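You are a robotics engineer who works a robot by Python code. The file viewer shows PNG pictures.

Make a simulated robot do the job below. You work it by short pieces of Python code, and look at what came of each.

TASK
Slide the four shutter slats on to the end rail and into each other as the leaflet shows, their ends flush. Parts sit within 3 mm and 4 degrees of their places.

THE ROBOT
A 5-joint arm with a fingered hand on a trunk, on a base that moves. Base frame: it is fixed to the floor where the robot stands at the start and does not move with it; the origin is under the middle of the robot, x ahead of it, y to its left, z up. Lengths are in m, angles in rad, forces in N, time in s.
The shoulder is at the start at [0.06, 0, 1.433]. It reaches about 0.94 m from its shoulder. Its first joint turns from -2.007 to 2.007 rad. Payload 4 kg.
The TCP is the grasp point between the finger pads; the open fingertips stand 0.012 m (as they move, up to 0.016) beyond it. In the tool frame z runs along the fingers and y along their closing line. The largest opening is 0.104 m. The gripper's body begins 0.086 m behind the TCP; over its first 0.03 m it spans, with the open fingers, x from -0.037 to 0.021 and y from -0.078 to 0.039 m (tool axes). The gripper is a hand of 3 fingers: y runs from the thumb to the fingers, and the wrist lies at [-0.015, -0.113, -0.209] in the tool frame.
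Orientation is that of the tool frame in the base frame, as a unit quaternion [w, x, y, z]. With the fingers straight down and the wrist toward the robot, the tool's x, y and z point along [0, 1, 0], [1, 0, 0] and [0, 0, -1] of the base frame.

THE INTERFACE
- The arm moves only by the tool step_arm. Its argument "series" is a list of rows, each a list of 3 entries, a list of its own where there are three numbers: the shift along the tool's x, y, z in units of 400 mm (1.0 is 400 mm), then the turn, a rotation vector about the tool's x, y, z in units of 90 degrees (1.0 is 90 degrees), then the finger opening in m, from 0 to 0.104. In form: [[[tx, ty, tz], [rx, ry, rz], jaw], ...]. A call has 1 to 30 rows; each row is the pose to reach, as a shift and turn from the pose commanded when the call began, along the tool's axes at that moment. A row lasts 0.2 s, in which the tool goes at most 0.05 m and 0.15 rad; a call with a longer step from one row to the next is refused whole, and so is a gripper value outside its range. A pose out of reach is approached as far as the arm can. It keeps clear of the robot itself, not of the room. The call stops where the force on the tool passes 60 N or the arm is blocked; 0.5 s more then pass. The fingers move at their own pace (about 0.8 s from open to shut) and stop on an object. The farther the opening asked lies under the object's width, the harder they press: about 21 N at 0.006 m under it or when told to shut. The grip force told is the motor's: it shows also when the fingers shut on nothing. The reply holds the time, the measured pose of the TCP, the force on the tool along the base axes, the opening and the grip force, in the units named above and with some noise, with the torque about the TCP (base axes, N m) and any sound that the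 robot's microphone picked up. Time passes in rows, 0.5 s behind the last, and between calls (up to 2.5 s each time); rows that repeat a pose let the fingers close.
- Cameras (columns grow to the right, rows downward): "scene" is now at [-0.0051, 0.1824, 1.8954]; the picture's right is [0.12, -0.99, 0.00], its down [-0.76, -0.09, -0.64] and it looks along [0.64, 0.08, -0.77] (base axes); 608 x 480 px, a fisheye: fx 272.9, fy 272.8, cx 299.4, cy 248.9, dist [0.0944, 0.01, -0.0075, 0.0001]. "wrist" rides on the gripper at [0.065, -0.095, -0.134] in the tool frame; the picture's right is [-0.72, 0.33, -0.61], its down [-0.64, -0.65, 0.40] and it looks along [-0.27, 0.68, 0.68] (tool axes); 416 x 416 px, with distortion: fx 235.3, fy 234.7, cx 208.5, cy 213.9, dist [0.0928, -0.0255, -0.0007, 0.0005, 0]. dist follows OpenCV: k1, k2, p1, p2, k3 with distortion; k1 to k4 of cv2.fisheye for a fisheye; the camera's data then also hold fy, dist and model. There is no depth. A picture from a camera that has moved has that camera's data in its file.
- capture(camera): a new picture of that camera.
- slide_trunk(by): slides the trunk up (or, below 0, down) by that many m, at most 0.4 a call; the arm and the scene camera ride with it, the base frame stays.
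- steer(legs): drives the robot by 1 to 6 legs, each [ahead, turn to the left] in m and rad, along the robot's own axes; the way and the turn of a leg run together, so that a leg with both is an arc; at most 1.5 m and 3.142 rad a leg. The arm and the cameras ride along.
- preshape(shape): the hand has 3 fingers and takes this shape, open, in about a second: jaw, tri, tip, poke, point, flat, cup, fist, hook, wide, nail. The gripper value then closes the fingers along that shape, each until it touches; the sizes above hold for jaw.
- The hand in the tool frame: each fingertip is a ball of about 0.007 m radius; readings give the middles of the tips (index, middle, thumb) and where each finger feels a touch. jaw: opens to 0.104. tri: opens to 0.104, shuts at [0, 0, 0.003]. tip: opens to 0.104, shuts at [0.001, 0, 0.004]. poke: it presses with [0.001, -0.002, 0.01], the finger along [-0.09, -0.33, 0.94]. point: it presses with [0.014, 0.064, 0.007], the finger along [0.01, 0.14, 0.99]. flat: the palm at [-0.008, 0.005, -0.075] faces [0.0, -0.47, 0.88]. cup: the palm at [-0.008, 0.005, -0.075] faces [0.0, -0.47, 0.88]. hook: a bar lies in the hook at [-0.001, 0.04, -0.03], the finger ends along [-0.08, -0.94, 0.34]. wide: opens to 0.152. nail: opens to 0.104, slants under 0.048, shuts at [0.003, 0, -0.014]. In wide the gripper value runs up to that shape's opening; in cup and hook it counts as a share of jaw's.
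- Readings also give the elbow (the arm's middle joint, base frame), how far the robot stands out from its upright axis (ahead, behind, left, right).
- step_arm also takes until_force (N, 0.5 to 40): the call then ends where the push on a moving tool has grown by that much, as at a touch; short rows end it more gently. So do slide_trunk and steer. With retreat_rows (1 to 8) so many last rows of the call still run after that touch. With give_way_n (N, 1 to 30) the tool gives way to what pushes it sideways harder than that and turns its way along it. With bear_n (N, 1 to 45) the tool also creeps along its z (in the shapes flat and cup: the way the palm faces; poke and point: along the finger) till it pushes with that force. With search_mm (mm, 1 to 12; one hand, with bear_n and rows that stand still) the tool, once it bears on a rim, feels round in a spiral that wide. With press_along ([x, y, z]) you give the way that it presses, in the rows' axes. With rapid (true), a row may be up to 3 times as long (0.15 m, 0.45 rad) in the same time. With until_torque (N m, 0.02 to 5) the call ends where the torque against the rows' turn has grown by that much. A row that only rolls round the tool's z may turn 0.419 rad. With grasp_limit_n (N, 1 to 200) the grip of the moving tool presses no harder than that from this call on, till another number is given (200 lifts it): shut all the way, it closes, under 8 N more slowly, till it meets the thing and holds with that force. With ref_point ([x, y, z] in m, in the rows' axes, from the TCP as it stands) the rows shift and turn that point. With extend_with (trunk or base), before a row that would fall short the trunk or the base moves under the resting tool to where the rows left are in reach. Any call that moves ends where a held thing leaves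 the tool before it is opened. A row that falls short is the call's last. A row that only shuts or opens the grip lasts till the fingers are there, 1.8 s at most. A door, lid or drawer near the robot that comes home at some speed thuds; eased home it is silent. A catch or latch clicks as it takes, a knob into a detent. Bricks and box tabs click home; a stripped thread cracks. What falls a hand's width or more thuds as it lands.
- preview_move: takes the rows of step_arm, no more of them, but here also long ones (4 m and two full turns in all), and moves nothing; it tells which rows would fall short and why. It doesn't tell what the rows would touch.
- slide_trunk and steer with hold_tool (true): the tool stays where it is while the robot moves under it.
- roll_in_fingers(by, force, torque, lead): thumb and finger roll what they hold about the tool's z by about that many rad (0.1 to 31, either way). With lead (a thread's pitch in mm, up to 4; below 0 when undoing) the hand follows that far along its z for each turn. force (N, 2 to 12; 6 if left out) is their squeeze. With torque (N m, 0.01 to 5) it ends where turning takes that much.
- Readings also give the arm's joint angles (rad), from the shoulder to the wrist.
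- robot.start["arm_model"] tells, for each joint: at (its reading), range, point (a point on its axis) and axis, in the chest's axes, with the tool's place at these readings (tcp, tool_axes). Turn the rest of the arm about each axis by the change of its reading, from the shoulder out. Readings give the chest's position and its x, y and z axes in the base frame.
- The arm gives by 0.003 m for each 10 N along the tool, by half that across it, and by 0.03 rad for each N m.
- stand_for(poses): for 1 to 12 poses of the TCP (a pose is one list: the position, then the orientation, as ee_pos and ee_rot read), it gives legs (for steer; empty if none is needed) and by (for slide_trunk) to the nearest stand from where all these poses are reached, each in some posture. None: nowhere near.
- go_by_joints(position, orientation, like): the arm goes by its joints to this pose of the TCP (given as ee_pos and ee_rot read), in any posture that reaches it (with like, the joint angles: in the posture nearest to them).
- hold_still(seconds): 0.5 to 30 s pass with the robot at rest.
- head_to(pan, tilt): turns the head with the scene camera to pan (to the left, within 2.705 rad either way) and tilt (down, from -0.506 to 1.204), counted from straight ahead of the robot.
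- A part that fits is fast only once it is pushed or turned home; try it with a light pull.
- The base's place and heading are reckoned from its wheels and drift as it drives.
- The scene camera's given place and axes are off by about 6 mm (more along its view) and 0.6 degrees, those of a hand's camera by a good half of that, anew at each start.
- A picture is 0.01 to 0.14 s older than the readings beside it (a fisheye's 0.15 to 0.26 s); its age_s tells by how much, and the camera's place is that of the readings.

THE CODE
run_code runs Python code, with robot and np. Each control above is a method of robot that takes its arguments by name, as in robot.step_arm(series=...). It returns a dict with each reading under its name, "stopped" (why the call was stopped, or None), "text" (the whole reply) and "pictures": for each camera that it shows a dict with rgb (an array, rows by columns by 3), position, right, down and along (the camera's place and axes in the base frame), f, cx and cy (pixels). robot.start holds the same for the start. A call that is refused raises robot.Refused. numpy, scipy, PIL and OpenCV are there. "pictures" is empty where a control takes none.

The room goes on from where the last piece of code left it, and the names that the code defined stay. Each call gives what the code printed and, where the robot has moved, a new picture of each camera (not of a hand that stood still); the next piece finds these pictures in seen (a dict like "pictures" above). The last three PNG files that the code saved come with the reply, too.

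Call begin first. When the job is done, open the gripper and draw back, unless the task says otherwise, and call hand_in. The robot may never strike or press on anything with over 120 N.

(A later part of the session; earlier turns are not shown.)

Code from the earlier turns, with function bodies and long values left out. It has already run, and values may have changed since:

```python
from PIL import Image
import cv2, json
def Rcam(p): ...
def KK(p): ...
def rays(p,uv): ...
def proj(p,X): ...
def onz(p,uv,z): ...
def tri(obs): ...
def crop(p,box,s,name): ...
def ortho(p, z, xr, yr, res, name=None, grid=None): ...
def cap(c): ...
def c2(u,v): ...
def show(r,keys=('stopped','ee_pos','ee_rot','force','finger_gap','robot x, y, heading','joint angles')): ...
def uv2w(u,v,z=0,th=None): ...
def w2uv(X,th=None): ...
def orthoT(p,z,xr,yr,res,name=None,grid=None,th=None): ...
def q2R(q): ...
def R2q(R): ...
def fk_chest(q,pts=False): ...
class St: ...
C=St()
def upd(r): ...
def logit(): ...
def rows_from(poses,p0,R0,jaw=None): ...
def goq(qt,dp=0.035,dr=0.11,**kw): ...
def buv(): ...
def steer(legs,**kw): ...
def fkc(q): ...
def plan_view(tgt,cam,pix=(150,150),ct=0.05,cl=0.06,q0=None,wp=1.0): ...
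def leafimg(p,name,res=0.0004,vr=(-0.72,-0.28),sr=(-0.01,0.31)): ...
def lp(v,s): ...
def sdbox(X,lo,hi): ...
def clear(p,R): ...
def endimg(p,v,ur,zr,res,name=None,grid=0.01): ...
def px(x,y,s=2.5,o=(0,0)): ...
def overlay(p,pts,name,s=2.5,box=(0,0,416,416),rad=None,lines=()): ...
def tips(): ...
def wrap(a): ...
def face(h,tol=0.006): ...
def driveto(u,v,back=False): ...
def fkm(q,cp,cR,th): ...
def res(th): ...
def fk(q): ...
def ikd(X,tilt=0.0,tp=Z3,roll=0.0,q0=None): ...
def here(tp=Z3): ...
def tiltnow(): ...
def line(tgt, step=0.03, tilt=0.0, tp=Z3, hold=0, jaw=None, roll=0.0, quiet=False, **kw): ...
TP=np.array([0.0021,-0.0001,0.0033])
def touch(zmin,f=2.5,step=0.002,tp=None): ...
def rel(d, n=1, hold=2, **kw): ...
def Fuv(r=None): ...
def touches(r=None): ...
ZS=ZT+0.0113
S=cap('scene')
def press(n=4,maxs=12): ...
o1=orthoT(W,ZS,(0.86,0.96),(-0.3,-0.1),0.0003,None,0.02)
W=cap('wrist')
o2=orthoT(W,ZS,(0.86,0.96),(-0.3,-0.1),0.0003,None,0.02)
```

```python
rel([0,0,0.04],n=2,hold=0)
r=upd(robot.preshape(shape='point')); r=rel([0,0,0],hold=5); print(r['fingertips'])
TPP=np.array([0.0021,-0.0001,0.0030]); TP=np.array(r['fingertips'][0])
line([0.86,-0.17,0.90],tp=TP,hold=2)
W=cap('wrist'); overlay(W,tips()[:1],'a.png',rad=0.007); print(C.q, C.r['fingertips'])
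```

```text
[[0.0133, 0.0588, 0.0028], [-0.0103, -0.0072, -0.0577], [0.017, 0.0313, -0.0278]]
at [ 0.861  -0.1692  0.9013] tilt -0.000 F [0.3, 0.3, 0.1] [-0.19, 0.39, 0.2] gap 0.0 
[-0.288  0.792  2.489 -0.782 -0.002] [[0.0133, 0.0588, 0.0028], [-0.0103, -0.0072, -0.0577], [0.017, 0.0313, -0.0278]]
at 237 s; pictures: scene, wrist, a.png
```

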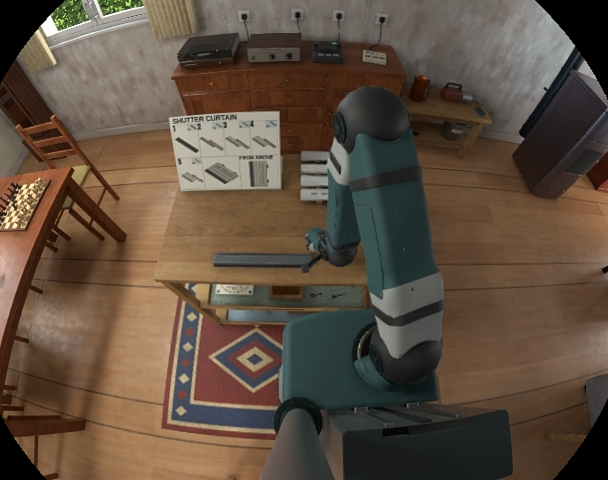

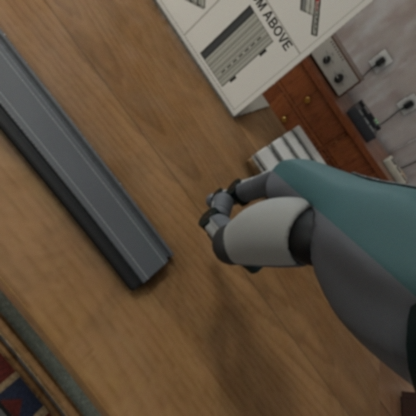

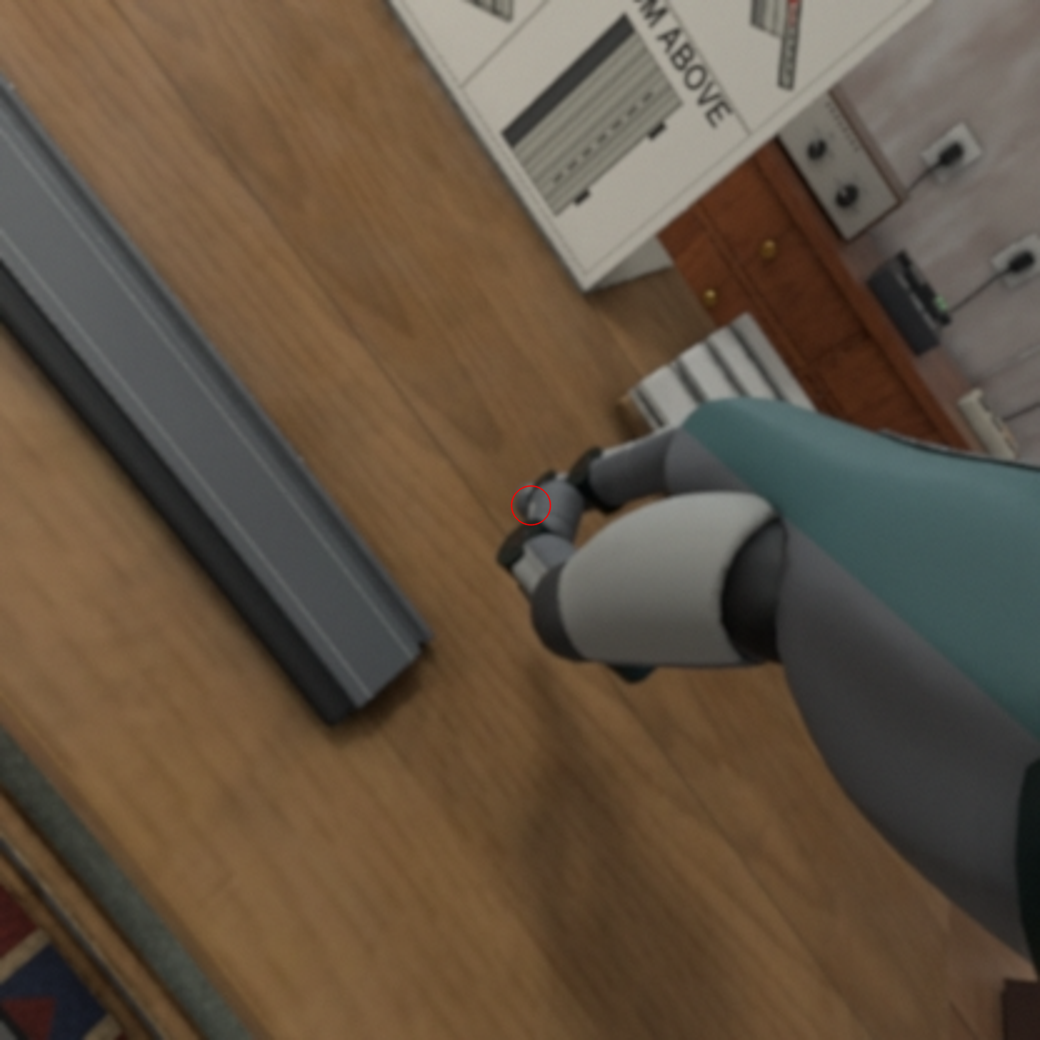

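```python
upd(robot.slide_trunk(by=0.12)); print(here(TP),C.r['fingertips'])
line([0.917,-0.19,0.90],tp=TP)
line([0.917,-0.19,0.864],tp=TP,step=0.01,hold=2)
press(4)
W=cap('wrist'); o1=orthoT(W,ZS,(0.86,0.96),(-0.3,-0.1),0.0003,None,0.02)
for i in range(4):
    r=rel([0,-0.005,0],n=2,hold=2); print(here(TP),Fuv(),r['fingertips'][0],touches())
W=cap('wrist'); o2=orthoT(W,ZS,(0.86,0.96),(-0.3,-0.1),0.0003,None,0.02); Image.fromarray(np.vstack([o1,o2])).save('a.png')
```

```text
[ 0.8601 -0.1699  1.0206] [[0.0133, 0.0588, 0.0028], [-0.0103, -0.0072, -0.0577], [0.017, 0.0313, -0.0278]]
at [ 0.9171 -0.1896  0.9002] tilt -0.003 F [0.6, -0.7, -0.3]  gap 0.0 
at [ 0.918  -0.1903  0.8646] tilt -0.003 F [-0.6, 0.9, -0.2] [0.16, 0.1, 0.1] gap 0.0 
press [ 0.9167 -0.1899  0.8556] [0.62 0.64 3.1 ] [0.014, 0.0616, 0.0005] ['touch: [[0.0137, 0.0623, 0.006], -, -]']
[ 0.9186 -0.1954  0.8545] [-0.07  1.49  3.23] [0.0133, 0.0624, -0.0002] ['touch: [[0.0141, 0.064, 0.0052], -, -]']
[ 0.9175 -0.2016  0.8543] [-0.02  1.42  2.92] [0.0144, 0.0627, 0.0002] ['touch: [[0.0145, 0.0624, 0.0045], -, -]']
[ 0.9177 -0.2079  0.8541] [-0.18  1.06  3.36] [0.0131, 0.0618, -0.0001] ['touch: [[0.0145, 0.0635, 0.0062], -, -]']
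[ 0.9186 -0.2124  0.8544] [-0.43  0.95  2.83] [0.0135, 0.0629, 0.0] ['touch: [[0.0141, 0.063, 0.0055], -, -]']
at 258 s; pictures: scene, wrist, a.png
```

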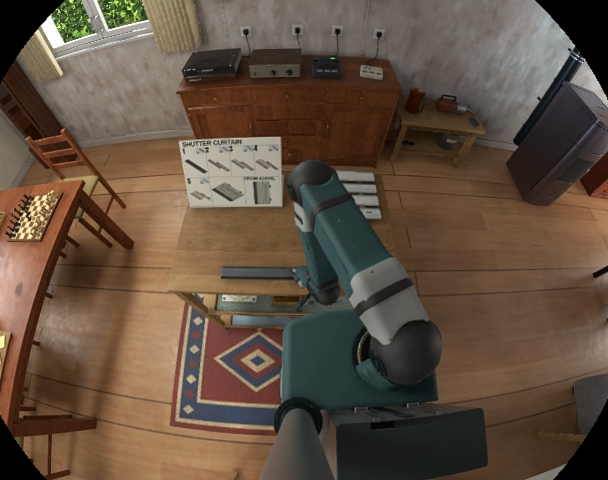

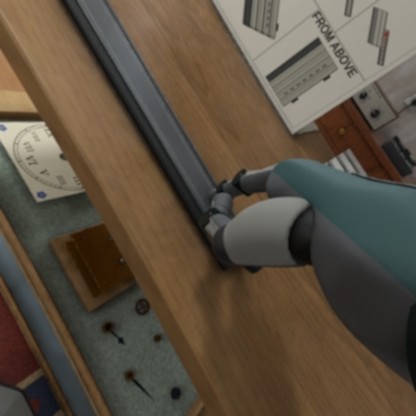

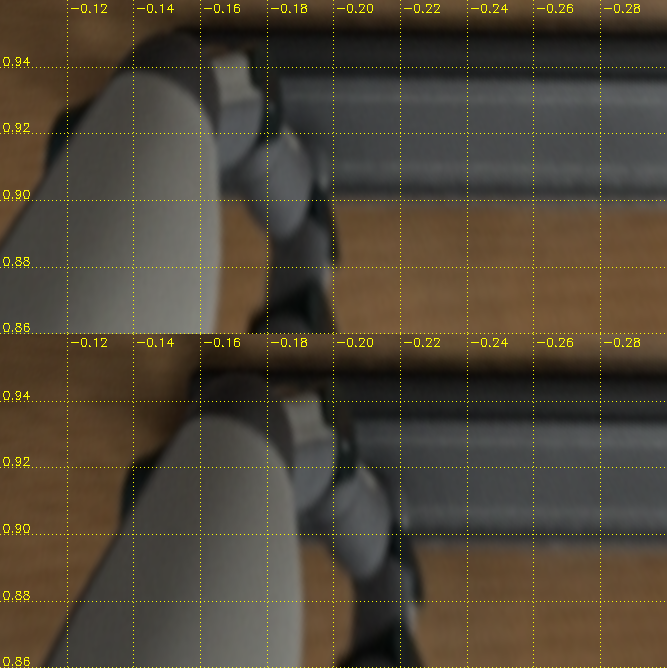

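```python
rel([0,0,0.05],n=2,hold=0)
r=upd(robot.preshape(shape='poke')); r=rel([0,0,0],hold=5); print(r['fingertips']); TP=TPP
line([0.917,-0.13,0.89],tp=TP,hold=2)
W=cap('wrist'); o1=orthoT(W,ZS,(0.86,0.96),(-0.35,-0.1),0.0003,None,0.02)
line([0.917,-0.13,0.8515],tp=TP,step=0.01)
line([0.917,-0.19,0.8515],tp=TP,step=0.005,hold=2); print(touches(),Fuv())
W=cap('wrist'); o2=orthoT(W,ZS,(0.86,0.96),(-0.35,-0.1),0.0003,None,0.02); Image.fromarray(np.vstack([o1,o2])).save('a.png')
```

```text
[[0.0016, 0.0006, 0.003], [-0.0092, -0.0041, -0.0472], [0.0053, -0.0026, -0.0407]]
at [ 0.9182 -0.1302  0.8908] tilt -0.002 F [0.6, 0.5, -0.3] [-0.2, -0.25, 0.19] gap 0.0003 
at [ 0.9169 -0.1306  0.8509] tilt -0.002 F [-0.2, 0.2, -0.3]  gap 0.0003 
at [ 0.9161 -0.1894  0.8529] tilt 0.002 F [0.5, 0.5, 0.3] [0.2, 0.47, 0.27] gap 0.0003 
[] [0.36 0.36 0.27]
at 267 s; pictures: scene, wrist, a.png
```

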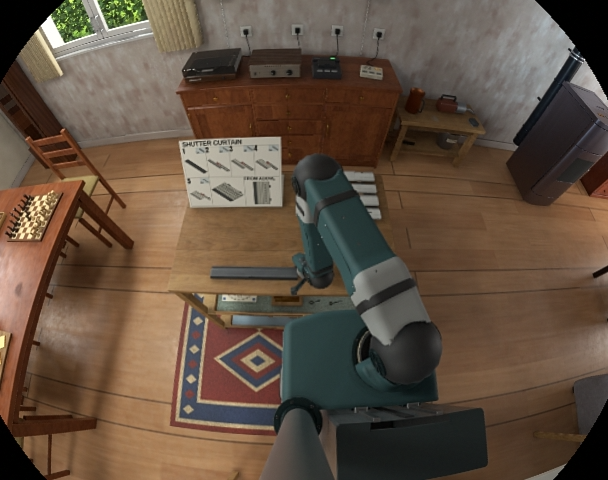

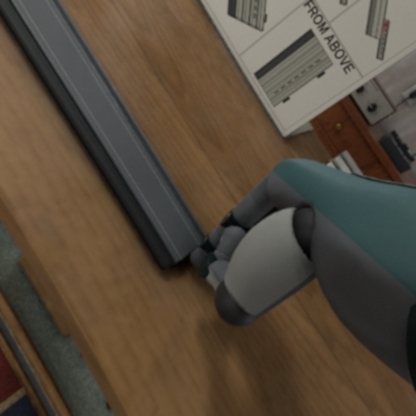

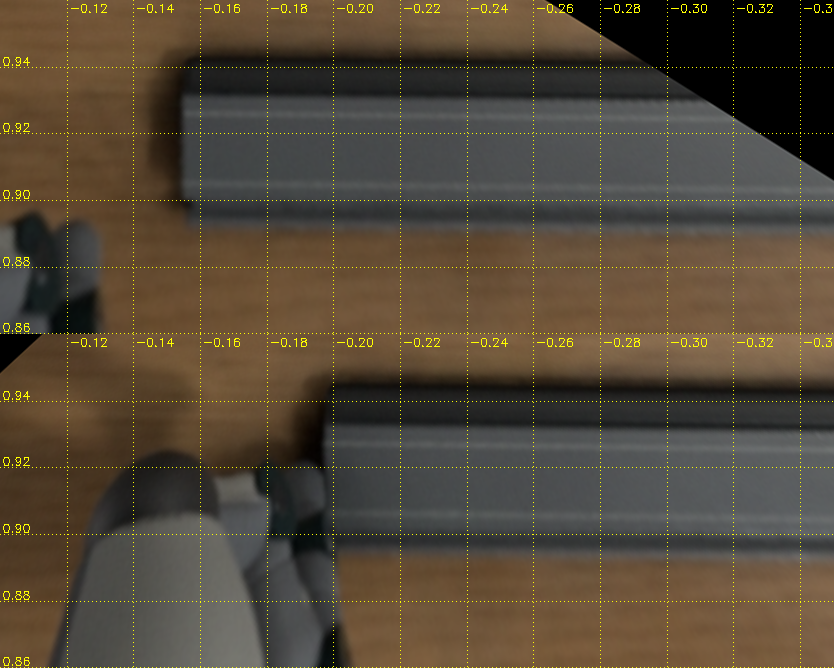

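```python
rel([0,0.008,0],hold=0); rel([0,0,0.06],n=2,hold=0)
line([0.587,-0.012,0.92],tp=TP)
line([0.587,-0.012,0.889],tp=TP,step=0.01,hold=2)
for i in range(14):
    rel([0,0,-0.001],hold=2)
    if touches() and Fuv()[2]>1.2: break
print(here(TP),Fuv(),touches(),i)
W=cap('wrist'); Wk=W
zt=here(TP)[2]-0.007+Fuv()[2]*0.0001; print(zt)
orthoT(W,zt,(0.44,0.70),(-0.22,0.08),0.00025,'a.png',0.02)
rel([0,0,0.05],n=2,hold=0)
r=upd(robot.preshape(shape='jaw')); C.jaw=0.056; r=rel([0,0,0],hold=6); print(r['fingertips'],r['finger_gap'])
```

```text
at [ 0.586  -0.0106  0.9192] tilt -0.006 F [0.8, 0.5, -0.2]  gap 0.0003 
at [ 0.5872 -0.0117  0.8881] tilt 0.003 F [0.3, 0.5, -0.5] [0.02, -0.02, -0.06] gap 0.0003 
[ 0.5869 -0.0123  0.8838] [-0.42  0.06  2.17] ['touch: [[0.005, 0.0035, 0.0098], -, -]'] 5
0.8770238428524801
[[0.0061, 0.033, 0.0038], [-0.0105, 0.0363, 0.004], [0.0007, -0.0361, 0.0031]] 0.0553
at 282 s; pictures: scene, wrist, a.png
```

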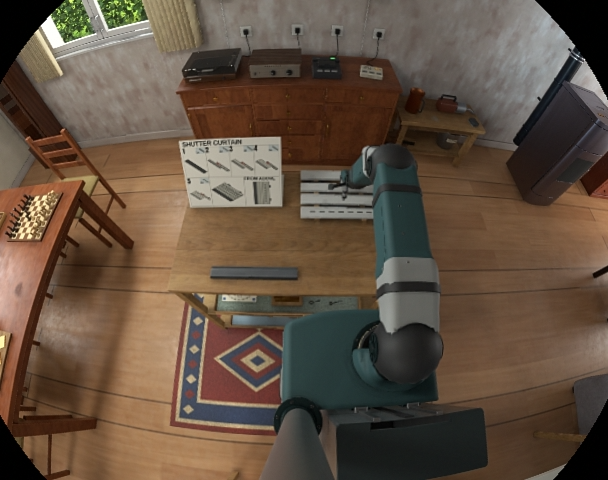

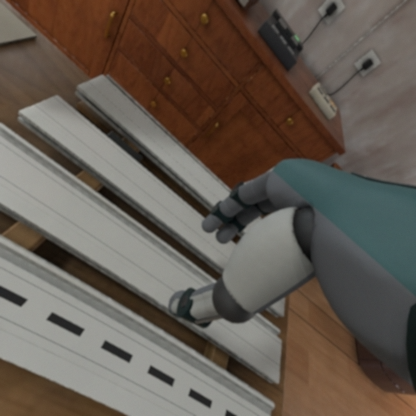

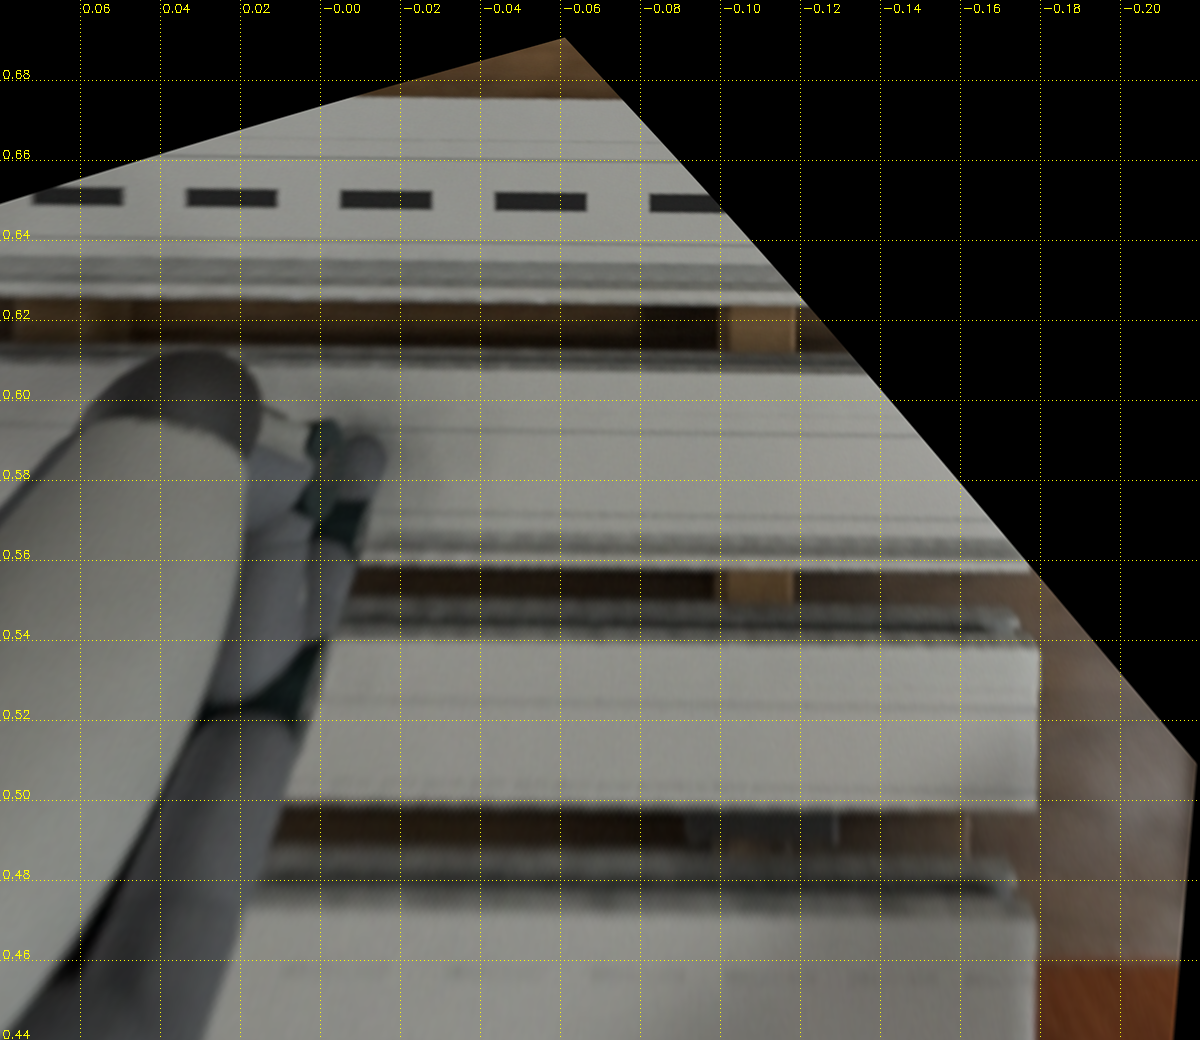

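```python
ZR=0.877
C.jaw=0.054
line([0.582,-0.0315,0.905],hold=3)
line([0.582,-0.0315,0.890],step=0.005,hold=3)
print(C.r['fingertips'],w2uv(tips()),C.r['finger_gap'])
def mark(o,xr,yr,res,pts,rad=0.007,col=(255,0,0)):
    for X in pts:
        cv2.circle(o,(int((yr[1]-X[1])/res*16),int((xr[1]-X[0])/res*16)),int(rad/res*16),col,1,cv2.LINE_AA,4)
    return o
def topview(W,z,xr,yr,res,name,pts=(),grid=0.02):
    o=orthoT(W,z,xr,yr,res,None,grid); mark(o,xr,yr,res,pts); Image.fromarray(o).save(name); return o
W=cap('wrist'); topview(W,ZR,(0.50,0.68),(-0.2,0.05),0.0002,'a.png',w2uv(tips())); overlay(W,tips(),'b.png',s=5,box=(110,170,310,370),rad=0.007)
```

```text
at [ 0.5814 -0.0333  0.9035] tilt 0.002 F [0.6, 0.1, 0.0] [-0.3, -0.22, -0.33] gap 0.0543 
at [ 0.5822 -0.0313  0.8895] tilt 0.003 F [-0.8, 0.2, 0.4] [0.0, -0.39, 0.37] gap 0.0543 
[[0.0061, 0.033, 0.0038], [-0.011, 0.0339, 0.0042], [0.0003, -0.0349, 0.0035]] [[ 0.5492 -0.0372  0.8858]
 [ 0.5484 -0.0201  0.8854]
 [ 0.6171 -0.0318  0.8859]] 0.0543
at 284 s; pictures: scene, wrist, a.png, b.png
```

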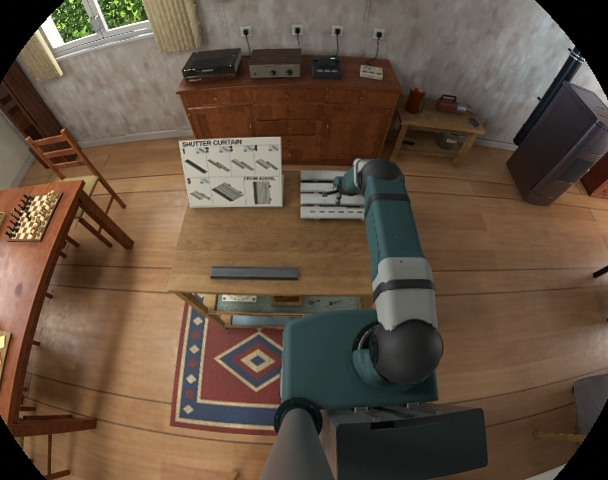

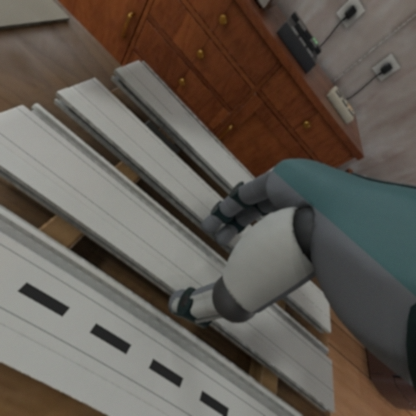

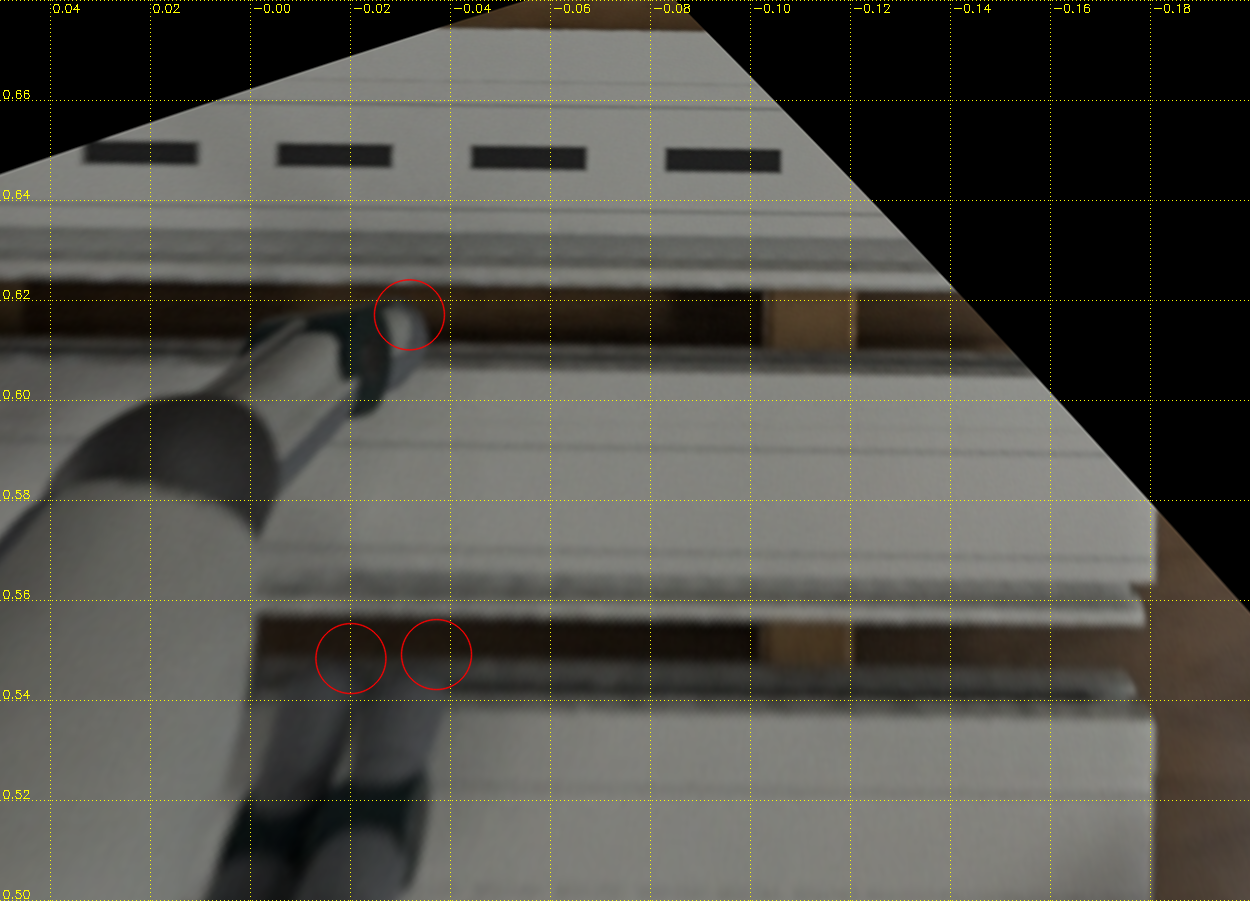

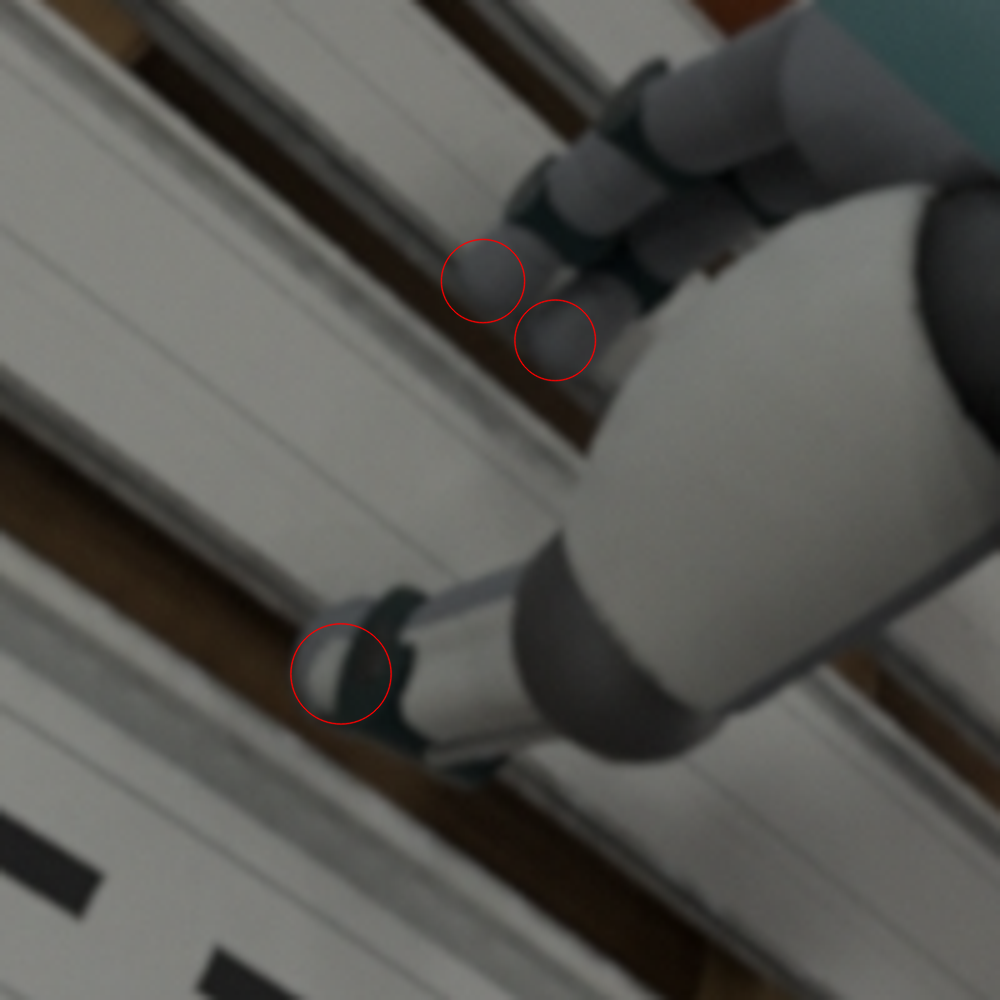

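```python
rel([-0.0013,0,0],hold=1)
for i in range(8):
    rel([0,0,-0.002],hold=2); print(here(),Fuv(),touches())
    if Fuv()[2]>4 or here()[2]<0.8768: break
W=cap('wrist'); topview(W,ZR,(0.50,0.68),(-0.2,0.05),0.0002,'a.png',w2uv(tips()))
```

```text
[ 0.5812 -0.0304  0.8883] [-0.17 -0.22  0.08] []
[ 0.5815 -0.03    0.8877] [-0.3   0.39 -0.04] []
[ 0.5814 -0.0293  0.8848] [0.12 0.27 0.07] []
[ 0.5809 -0.0308  0.8823] [-0.05  0.58  0.17] []
[ 0.5814 -0.0307  0.8811] [ 0.07 -0.19  0.  ] []
[ 0.5814 -0.0311  0.8797] [ 0.9  -0.45  1.38] ['touch: [-, [-0.0113, 0.0433, 0.0039], -]']
[ 0.5821 -0.0294  0.8775] [0.41 0.25 0.58] ['touch: [-, [-0.011, 0.0474, 0.0005], -]']
[ 0.5808 -0.0305  0.8759] [0.3  0.01 1.98] ['touch: [-, [-0.0104, 0.0473, 0.0006], [0.0033, -0.0394, 0.0042]]']
at 291 s; pictures: scene, wrist, a.png
```

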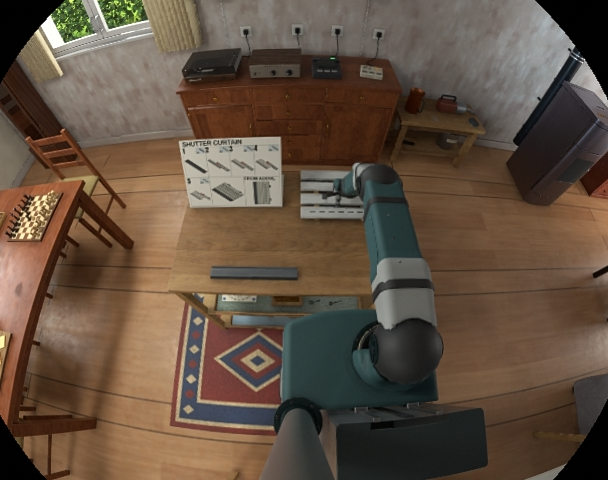

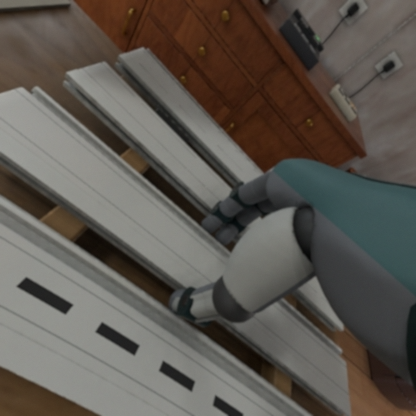

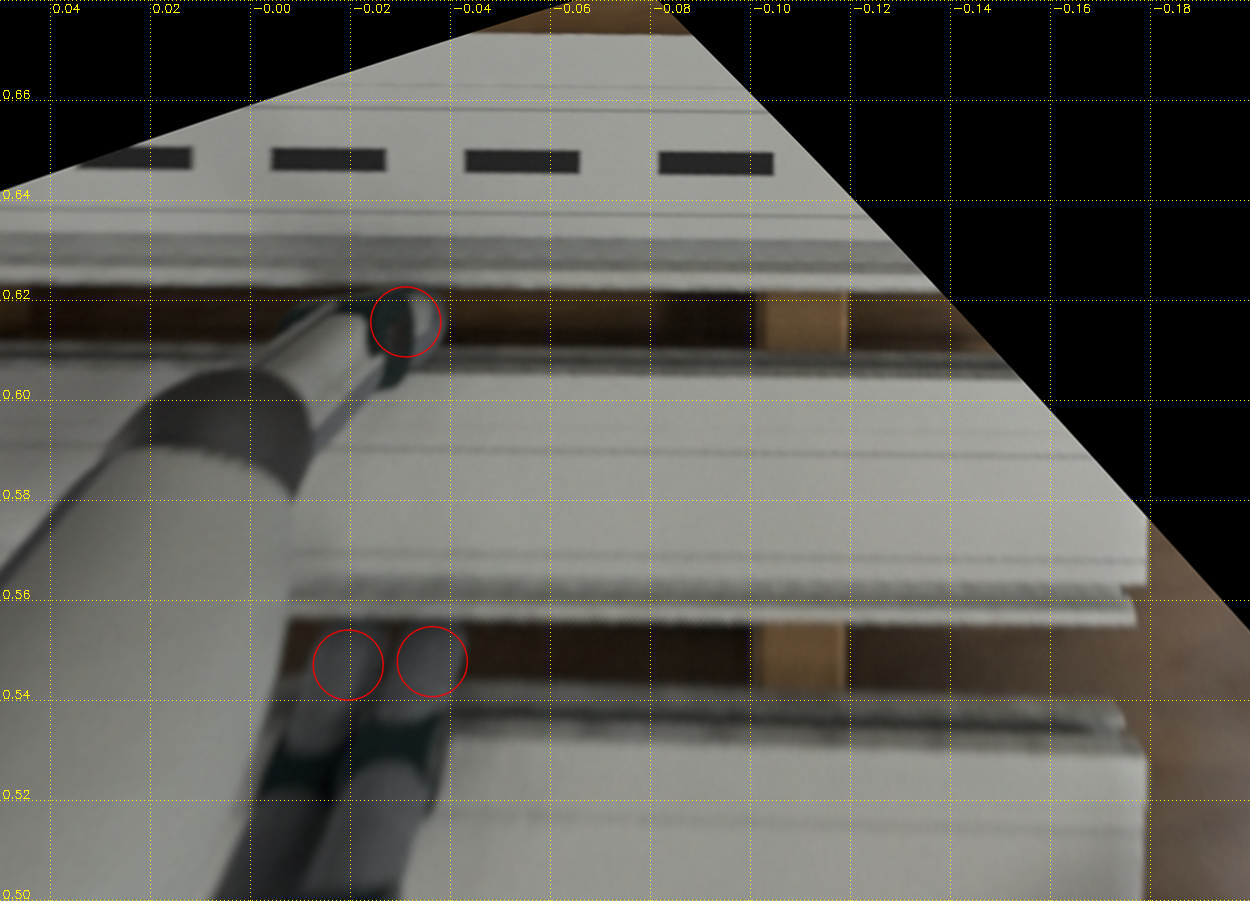

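```python
C.jaw=0.040
r=rel([0,0,0],hold=5,grasp_limit_n=12); print(r['finger_gap'],r['grasp_force'],r['fingertips'],touches(),Fuv())
r=rel([0,0,0.012],n=4,hold=3); print(here(),r['finger_gap'],r['grasp_force'],touches(),Fuv(),r['stopped'])
W=cap('wrist'); topview(W,here()[2]+0.001,(0.50,0.68),(-0.2,0.05),0.0002,'a.png',w2uv(tips()))
```

```text
0.0489 11.8 [[0.0062, 0.0324, 0.0044], [-0.0105, 0.0321, 0.0038], [-0.001, -0.0318, 0.0027]] ['touch: [[0.0058, 0.0277, 0.0049], [-0.0108, 0.0273, 0.0061], [0.0005, -0.0274, 0.0035]]'] [0.17 0.16 1.47]
[ 0.582  -0.0324  0.8866] 0.0351 0.6 ['touch: [-, [-0.0131, 0.0238, 0.0104], [0.0, -0.018, 0.0039]]'] [-0.32  0.03  0.48] None
at 294 s; pictures: scene, wrist, a.png
```

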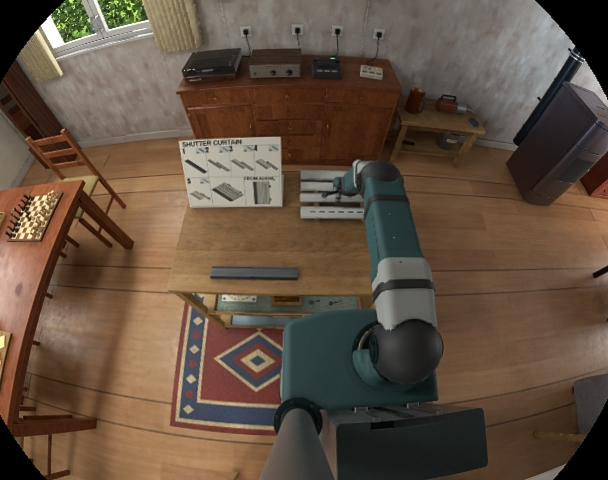

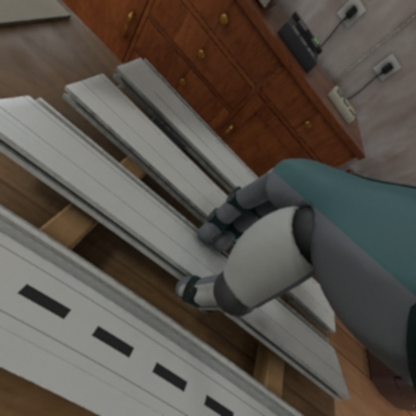

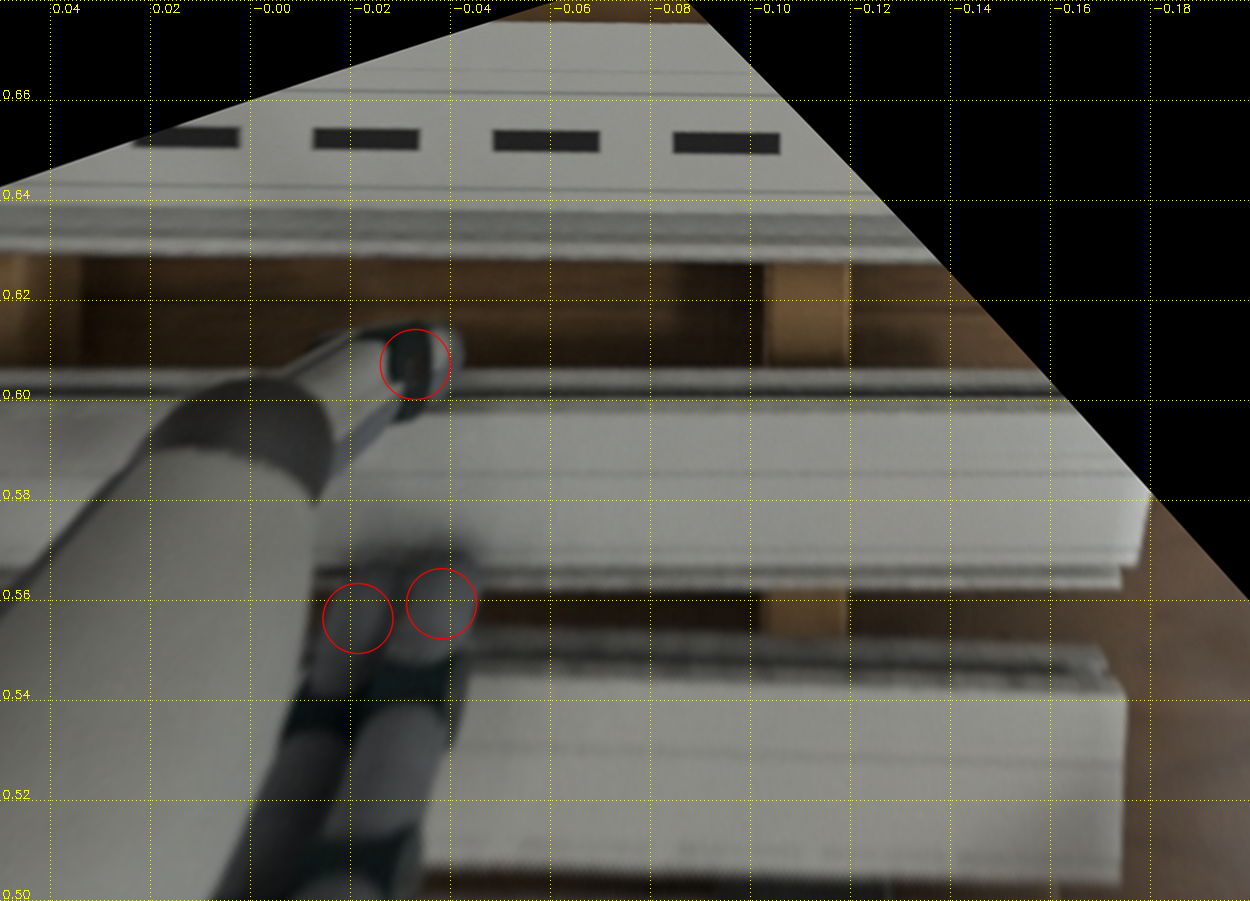

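```python
for j,dz in ((0.044,-0.001),(0.048,-0.002),(0.052,-0.002),(0.056,0.0)):
    C.jaw=j; r=rel([0,0,dz],hold=2); print(here(),r['finger_gap'],touches(),Fuv())
r=rel([0,0,0.008],hold=2)
W=cap('wrist'); topview(W,ZR,(0.48,0.68),(-0.2,0.05),0.0002,'a.png',w2uv(tips()))
```

```text
[ 0.5808 -0.0306  0.8837] 0.0431 [] [ 0.09 -0.08  0.58]
[ 0.5832 -0.032   0.8841] 0.0476 ['touch: [[0.0098, 0.0324, 0.0118], -, -]'] [ 0.13 -0.03  1.27]
[ 0.5812 -0.03    0.8827] 0.0512 ['touch: [-, [-0.0074, 0.0323, 0.011], -]'] [ 0.22 -0.11  1.  ]
[ 0.5813 -0.0299  0.8829] 0.0557 ['touch: [-, [-0.0077, 0.0348, 0.0119], -]'] [ 0.57 -0.28  0.9 ]
at 299 s; pictures: scene, wrist, a.png
```

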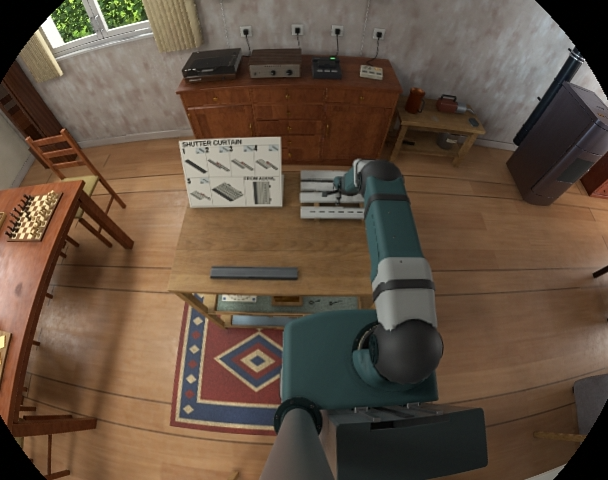

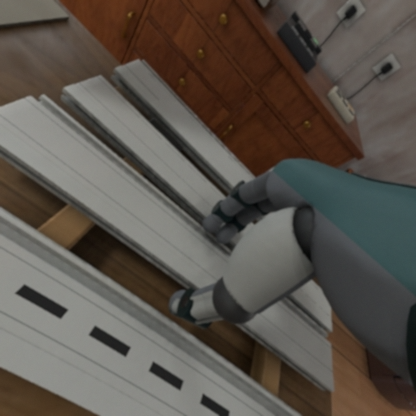

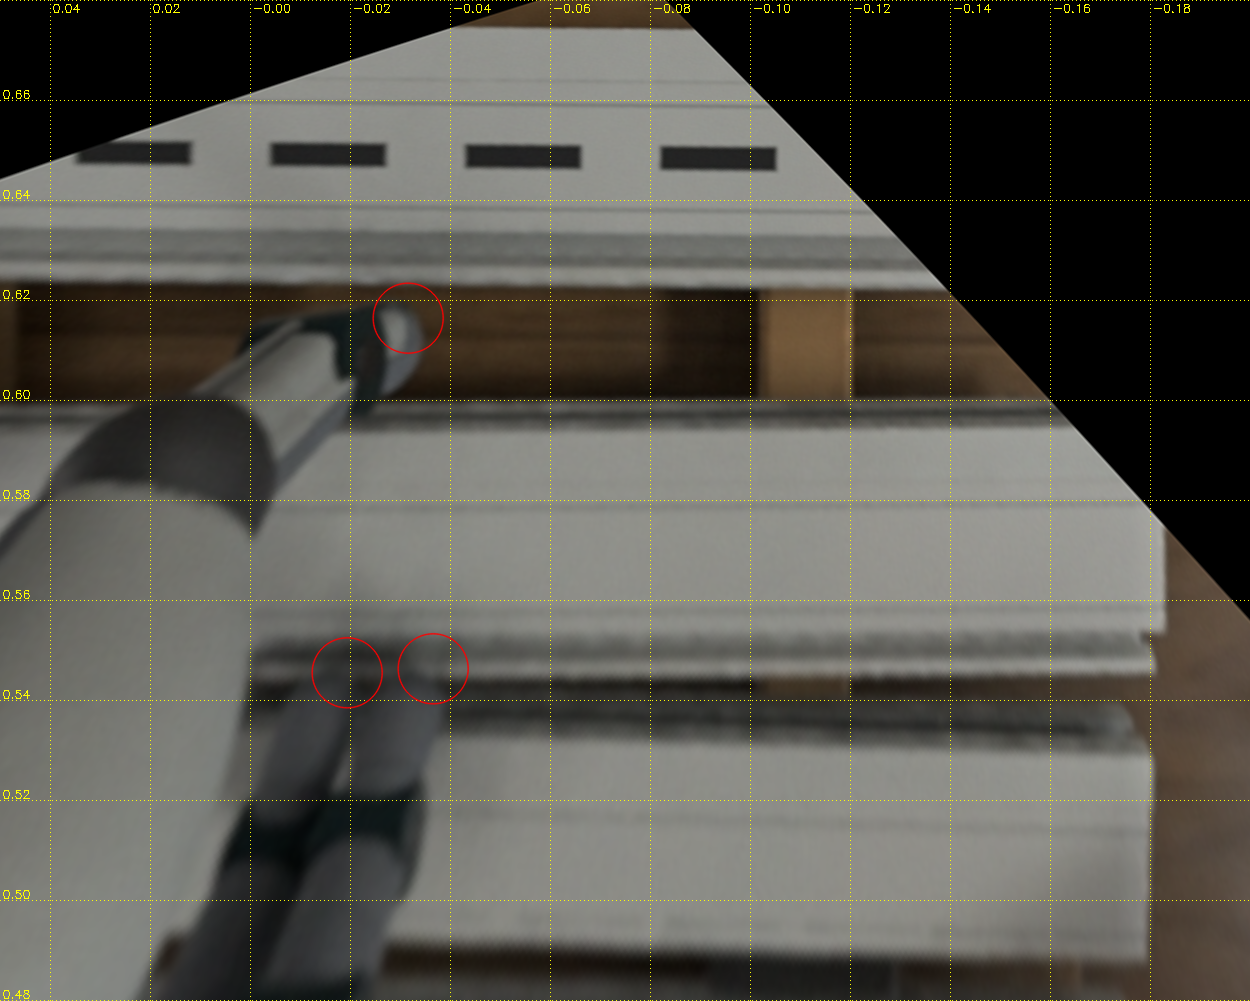

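```python
line([0.5815,-0.014,0.892],step=0.01,hold=1)
line([0.5815,-0.014,0.8855],step=0.003,hold=2); print(touches())
for i in range(4):
    r=rel([0.003,0,0],hold=2); print(here(),touches(),Fuv())
r=rel([0,0,0.005],hold=2)
W=cap('wrist'); topview(W,ZR,(0.48,0.68),(-0.2,0.05),0.0002,'a.png',w2uv(tips()))
```

```text
at [ 0.5827 -0.0139  0.8934] tilt -0.009 F [1.0, 0.1, 0.3]  gap 0.0551 
at [ 0.5815 -0.0141  0.8852] tilt 0.002 F [0.3, 0.5, 1.0] [0.08, 0.24, 0.14] gap 0.0551 
[]
[ 0.5842 -0.015   0.8856] ['touch: [-, [-0.0102, 0.0304, 0.0088], -]'] [-0.26 -0.1   0.41]
[ 0.5866 -0.0139  0.8854] [] [-0.66 -0.07  0.8 ]
[ 0.5899 -0.0127  0.8862] ['touch: [-, [-0.0111, 0.0335, 0.0103], -]'] [0.2  0.04 0.27]
[ 0.5931 -0.0152  0.8856] ['touch: [-, [-0.0107, 0.0363, 0.0113], -]'] [-1.38  0.18  3.16]
at 305 s; pictures: scene, wrist, a.png
```

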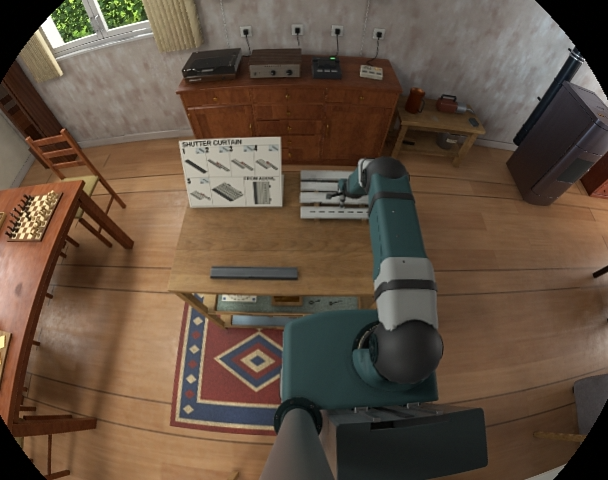

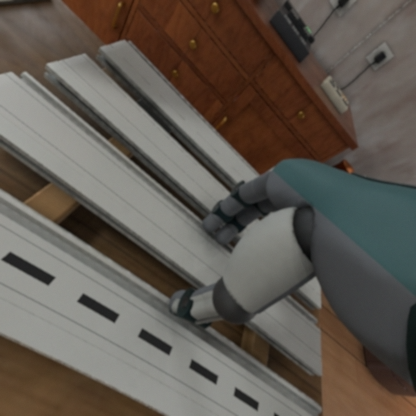

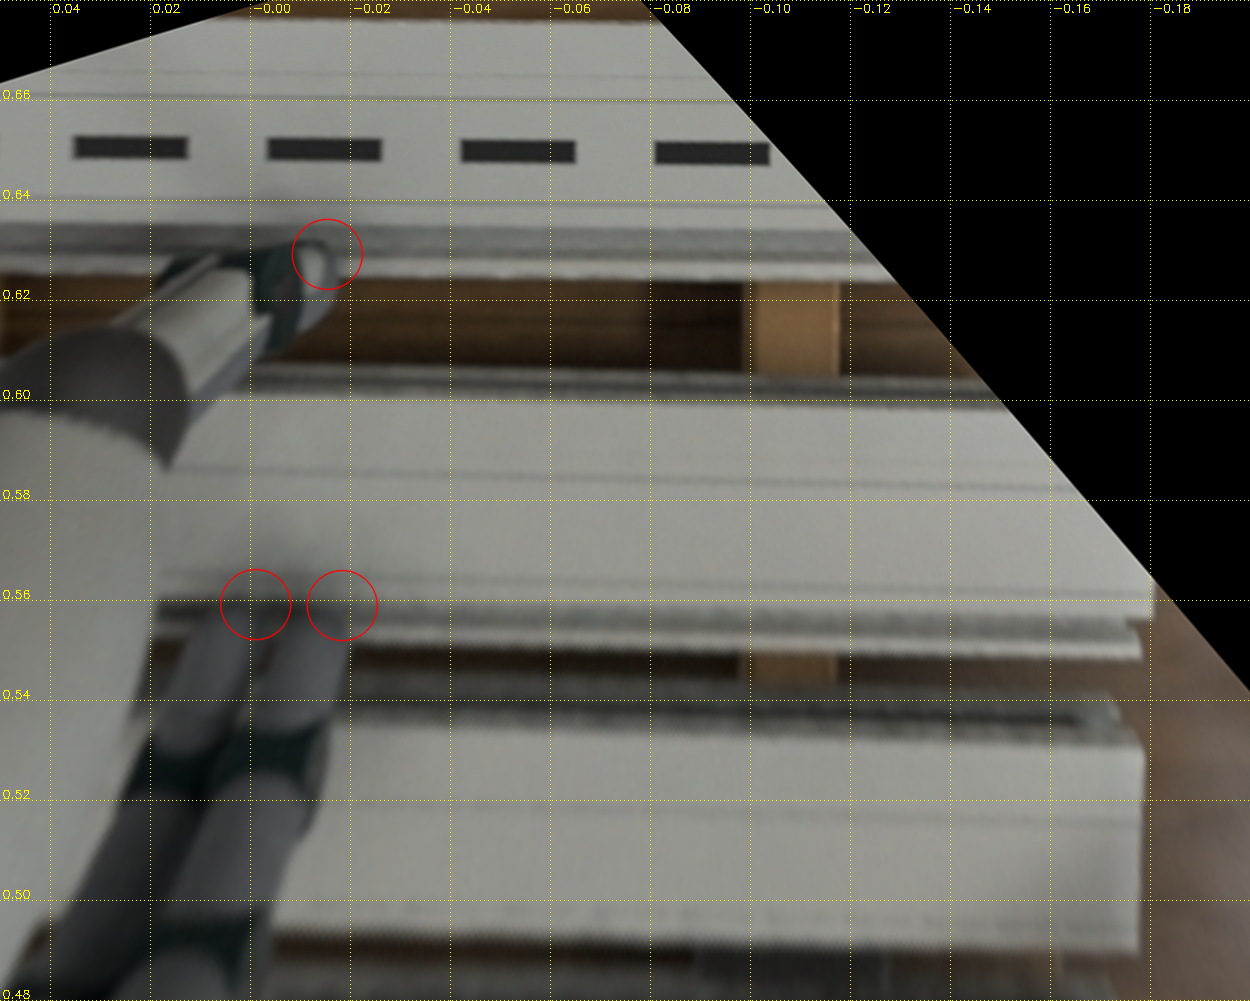

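```python
line([0.575,-0.027,0.891],step=0.005,hold=2); print(w2uv(tips()))
for i in range(12):
    rel([0,0,-0.002],hold=2); print(here(),Fuv(),touches())
    if Fuv()[2]>6 or here()[2]<0.8732: break
W=cap('wrist'); topview(W,ZR,(0.46,0.68),(-0.2,0.05),0.0002,'a.png',w2uv(tips()))
```

```text
at [ 0.5732 -0.0276  0.8914] tilt 0.002 F [0.0, -0.1, 0.1] [0.13, -0.05, -0.13] gap 0.0554 
[[ 0.5384 -0.0328  0.8874]
 [ 0.5382 -0.0155  0.8872]
 [ 0.6085 -0.0285  0.8882]]
[ 0.5729 -0.0274  0.8878] [-0.07 -0.27 -0.19] []
[ 0.5729 -0.0269  0.8865] [-0.33  0.25 -0.34] []
[ 0.5738 -0.0266  0.8846] [-0.11  0.27  0.65] []
[ 0.5727 -0.0276  0.8833] [0.57 0.33 1.77] ['touch: [[0.0056, 0.0408, 0.0083], [-0.0068, 0.0405, 0.0081], -]']
[ 0.5729 -0.0274  0.8832] [ 1.19 -0.47  3.96] ['touch: [-, [-0.007, 0.0405, 0.0078], -]']
[ 0.5729 -0.0277  0.8794] [0.59 0.21 0.1 ] []
[ 0.5744 -0.0274  0.8776] [0.68 0.22 0.94] ['touch: [-, [-0.0113, 0.0469, 0.002], -]']
[ 0.574  -0.0266  0.8752] [ 0.56 -0.15  2.34] ['touch: [-, [-0.0111, 0.0491, 0.0001], -]']
[ 0.5732 -0.0259  0.8744] [ 1.28 -0.    3.66] ['touch: [-, [-0.0113, 0.0503, -0.0011], -]']
[ 0.5732 -0.0262  0.8739] [ 2.16 -0.74  7.05] ['touch: [-, [-0.0106, 0.05, -0.0007], -]']
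at 313 s; pictures: scene, wrist, a.png
```

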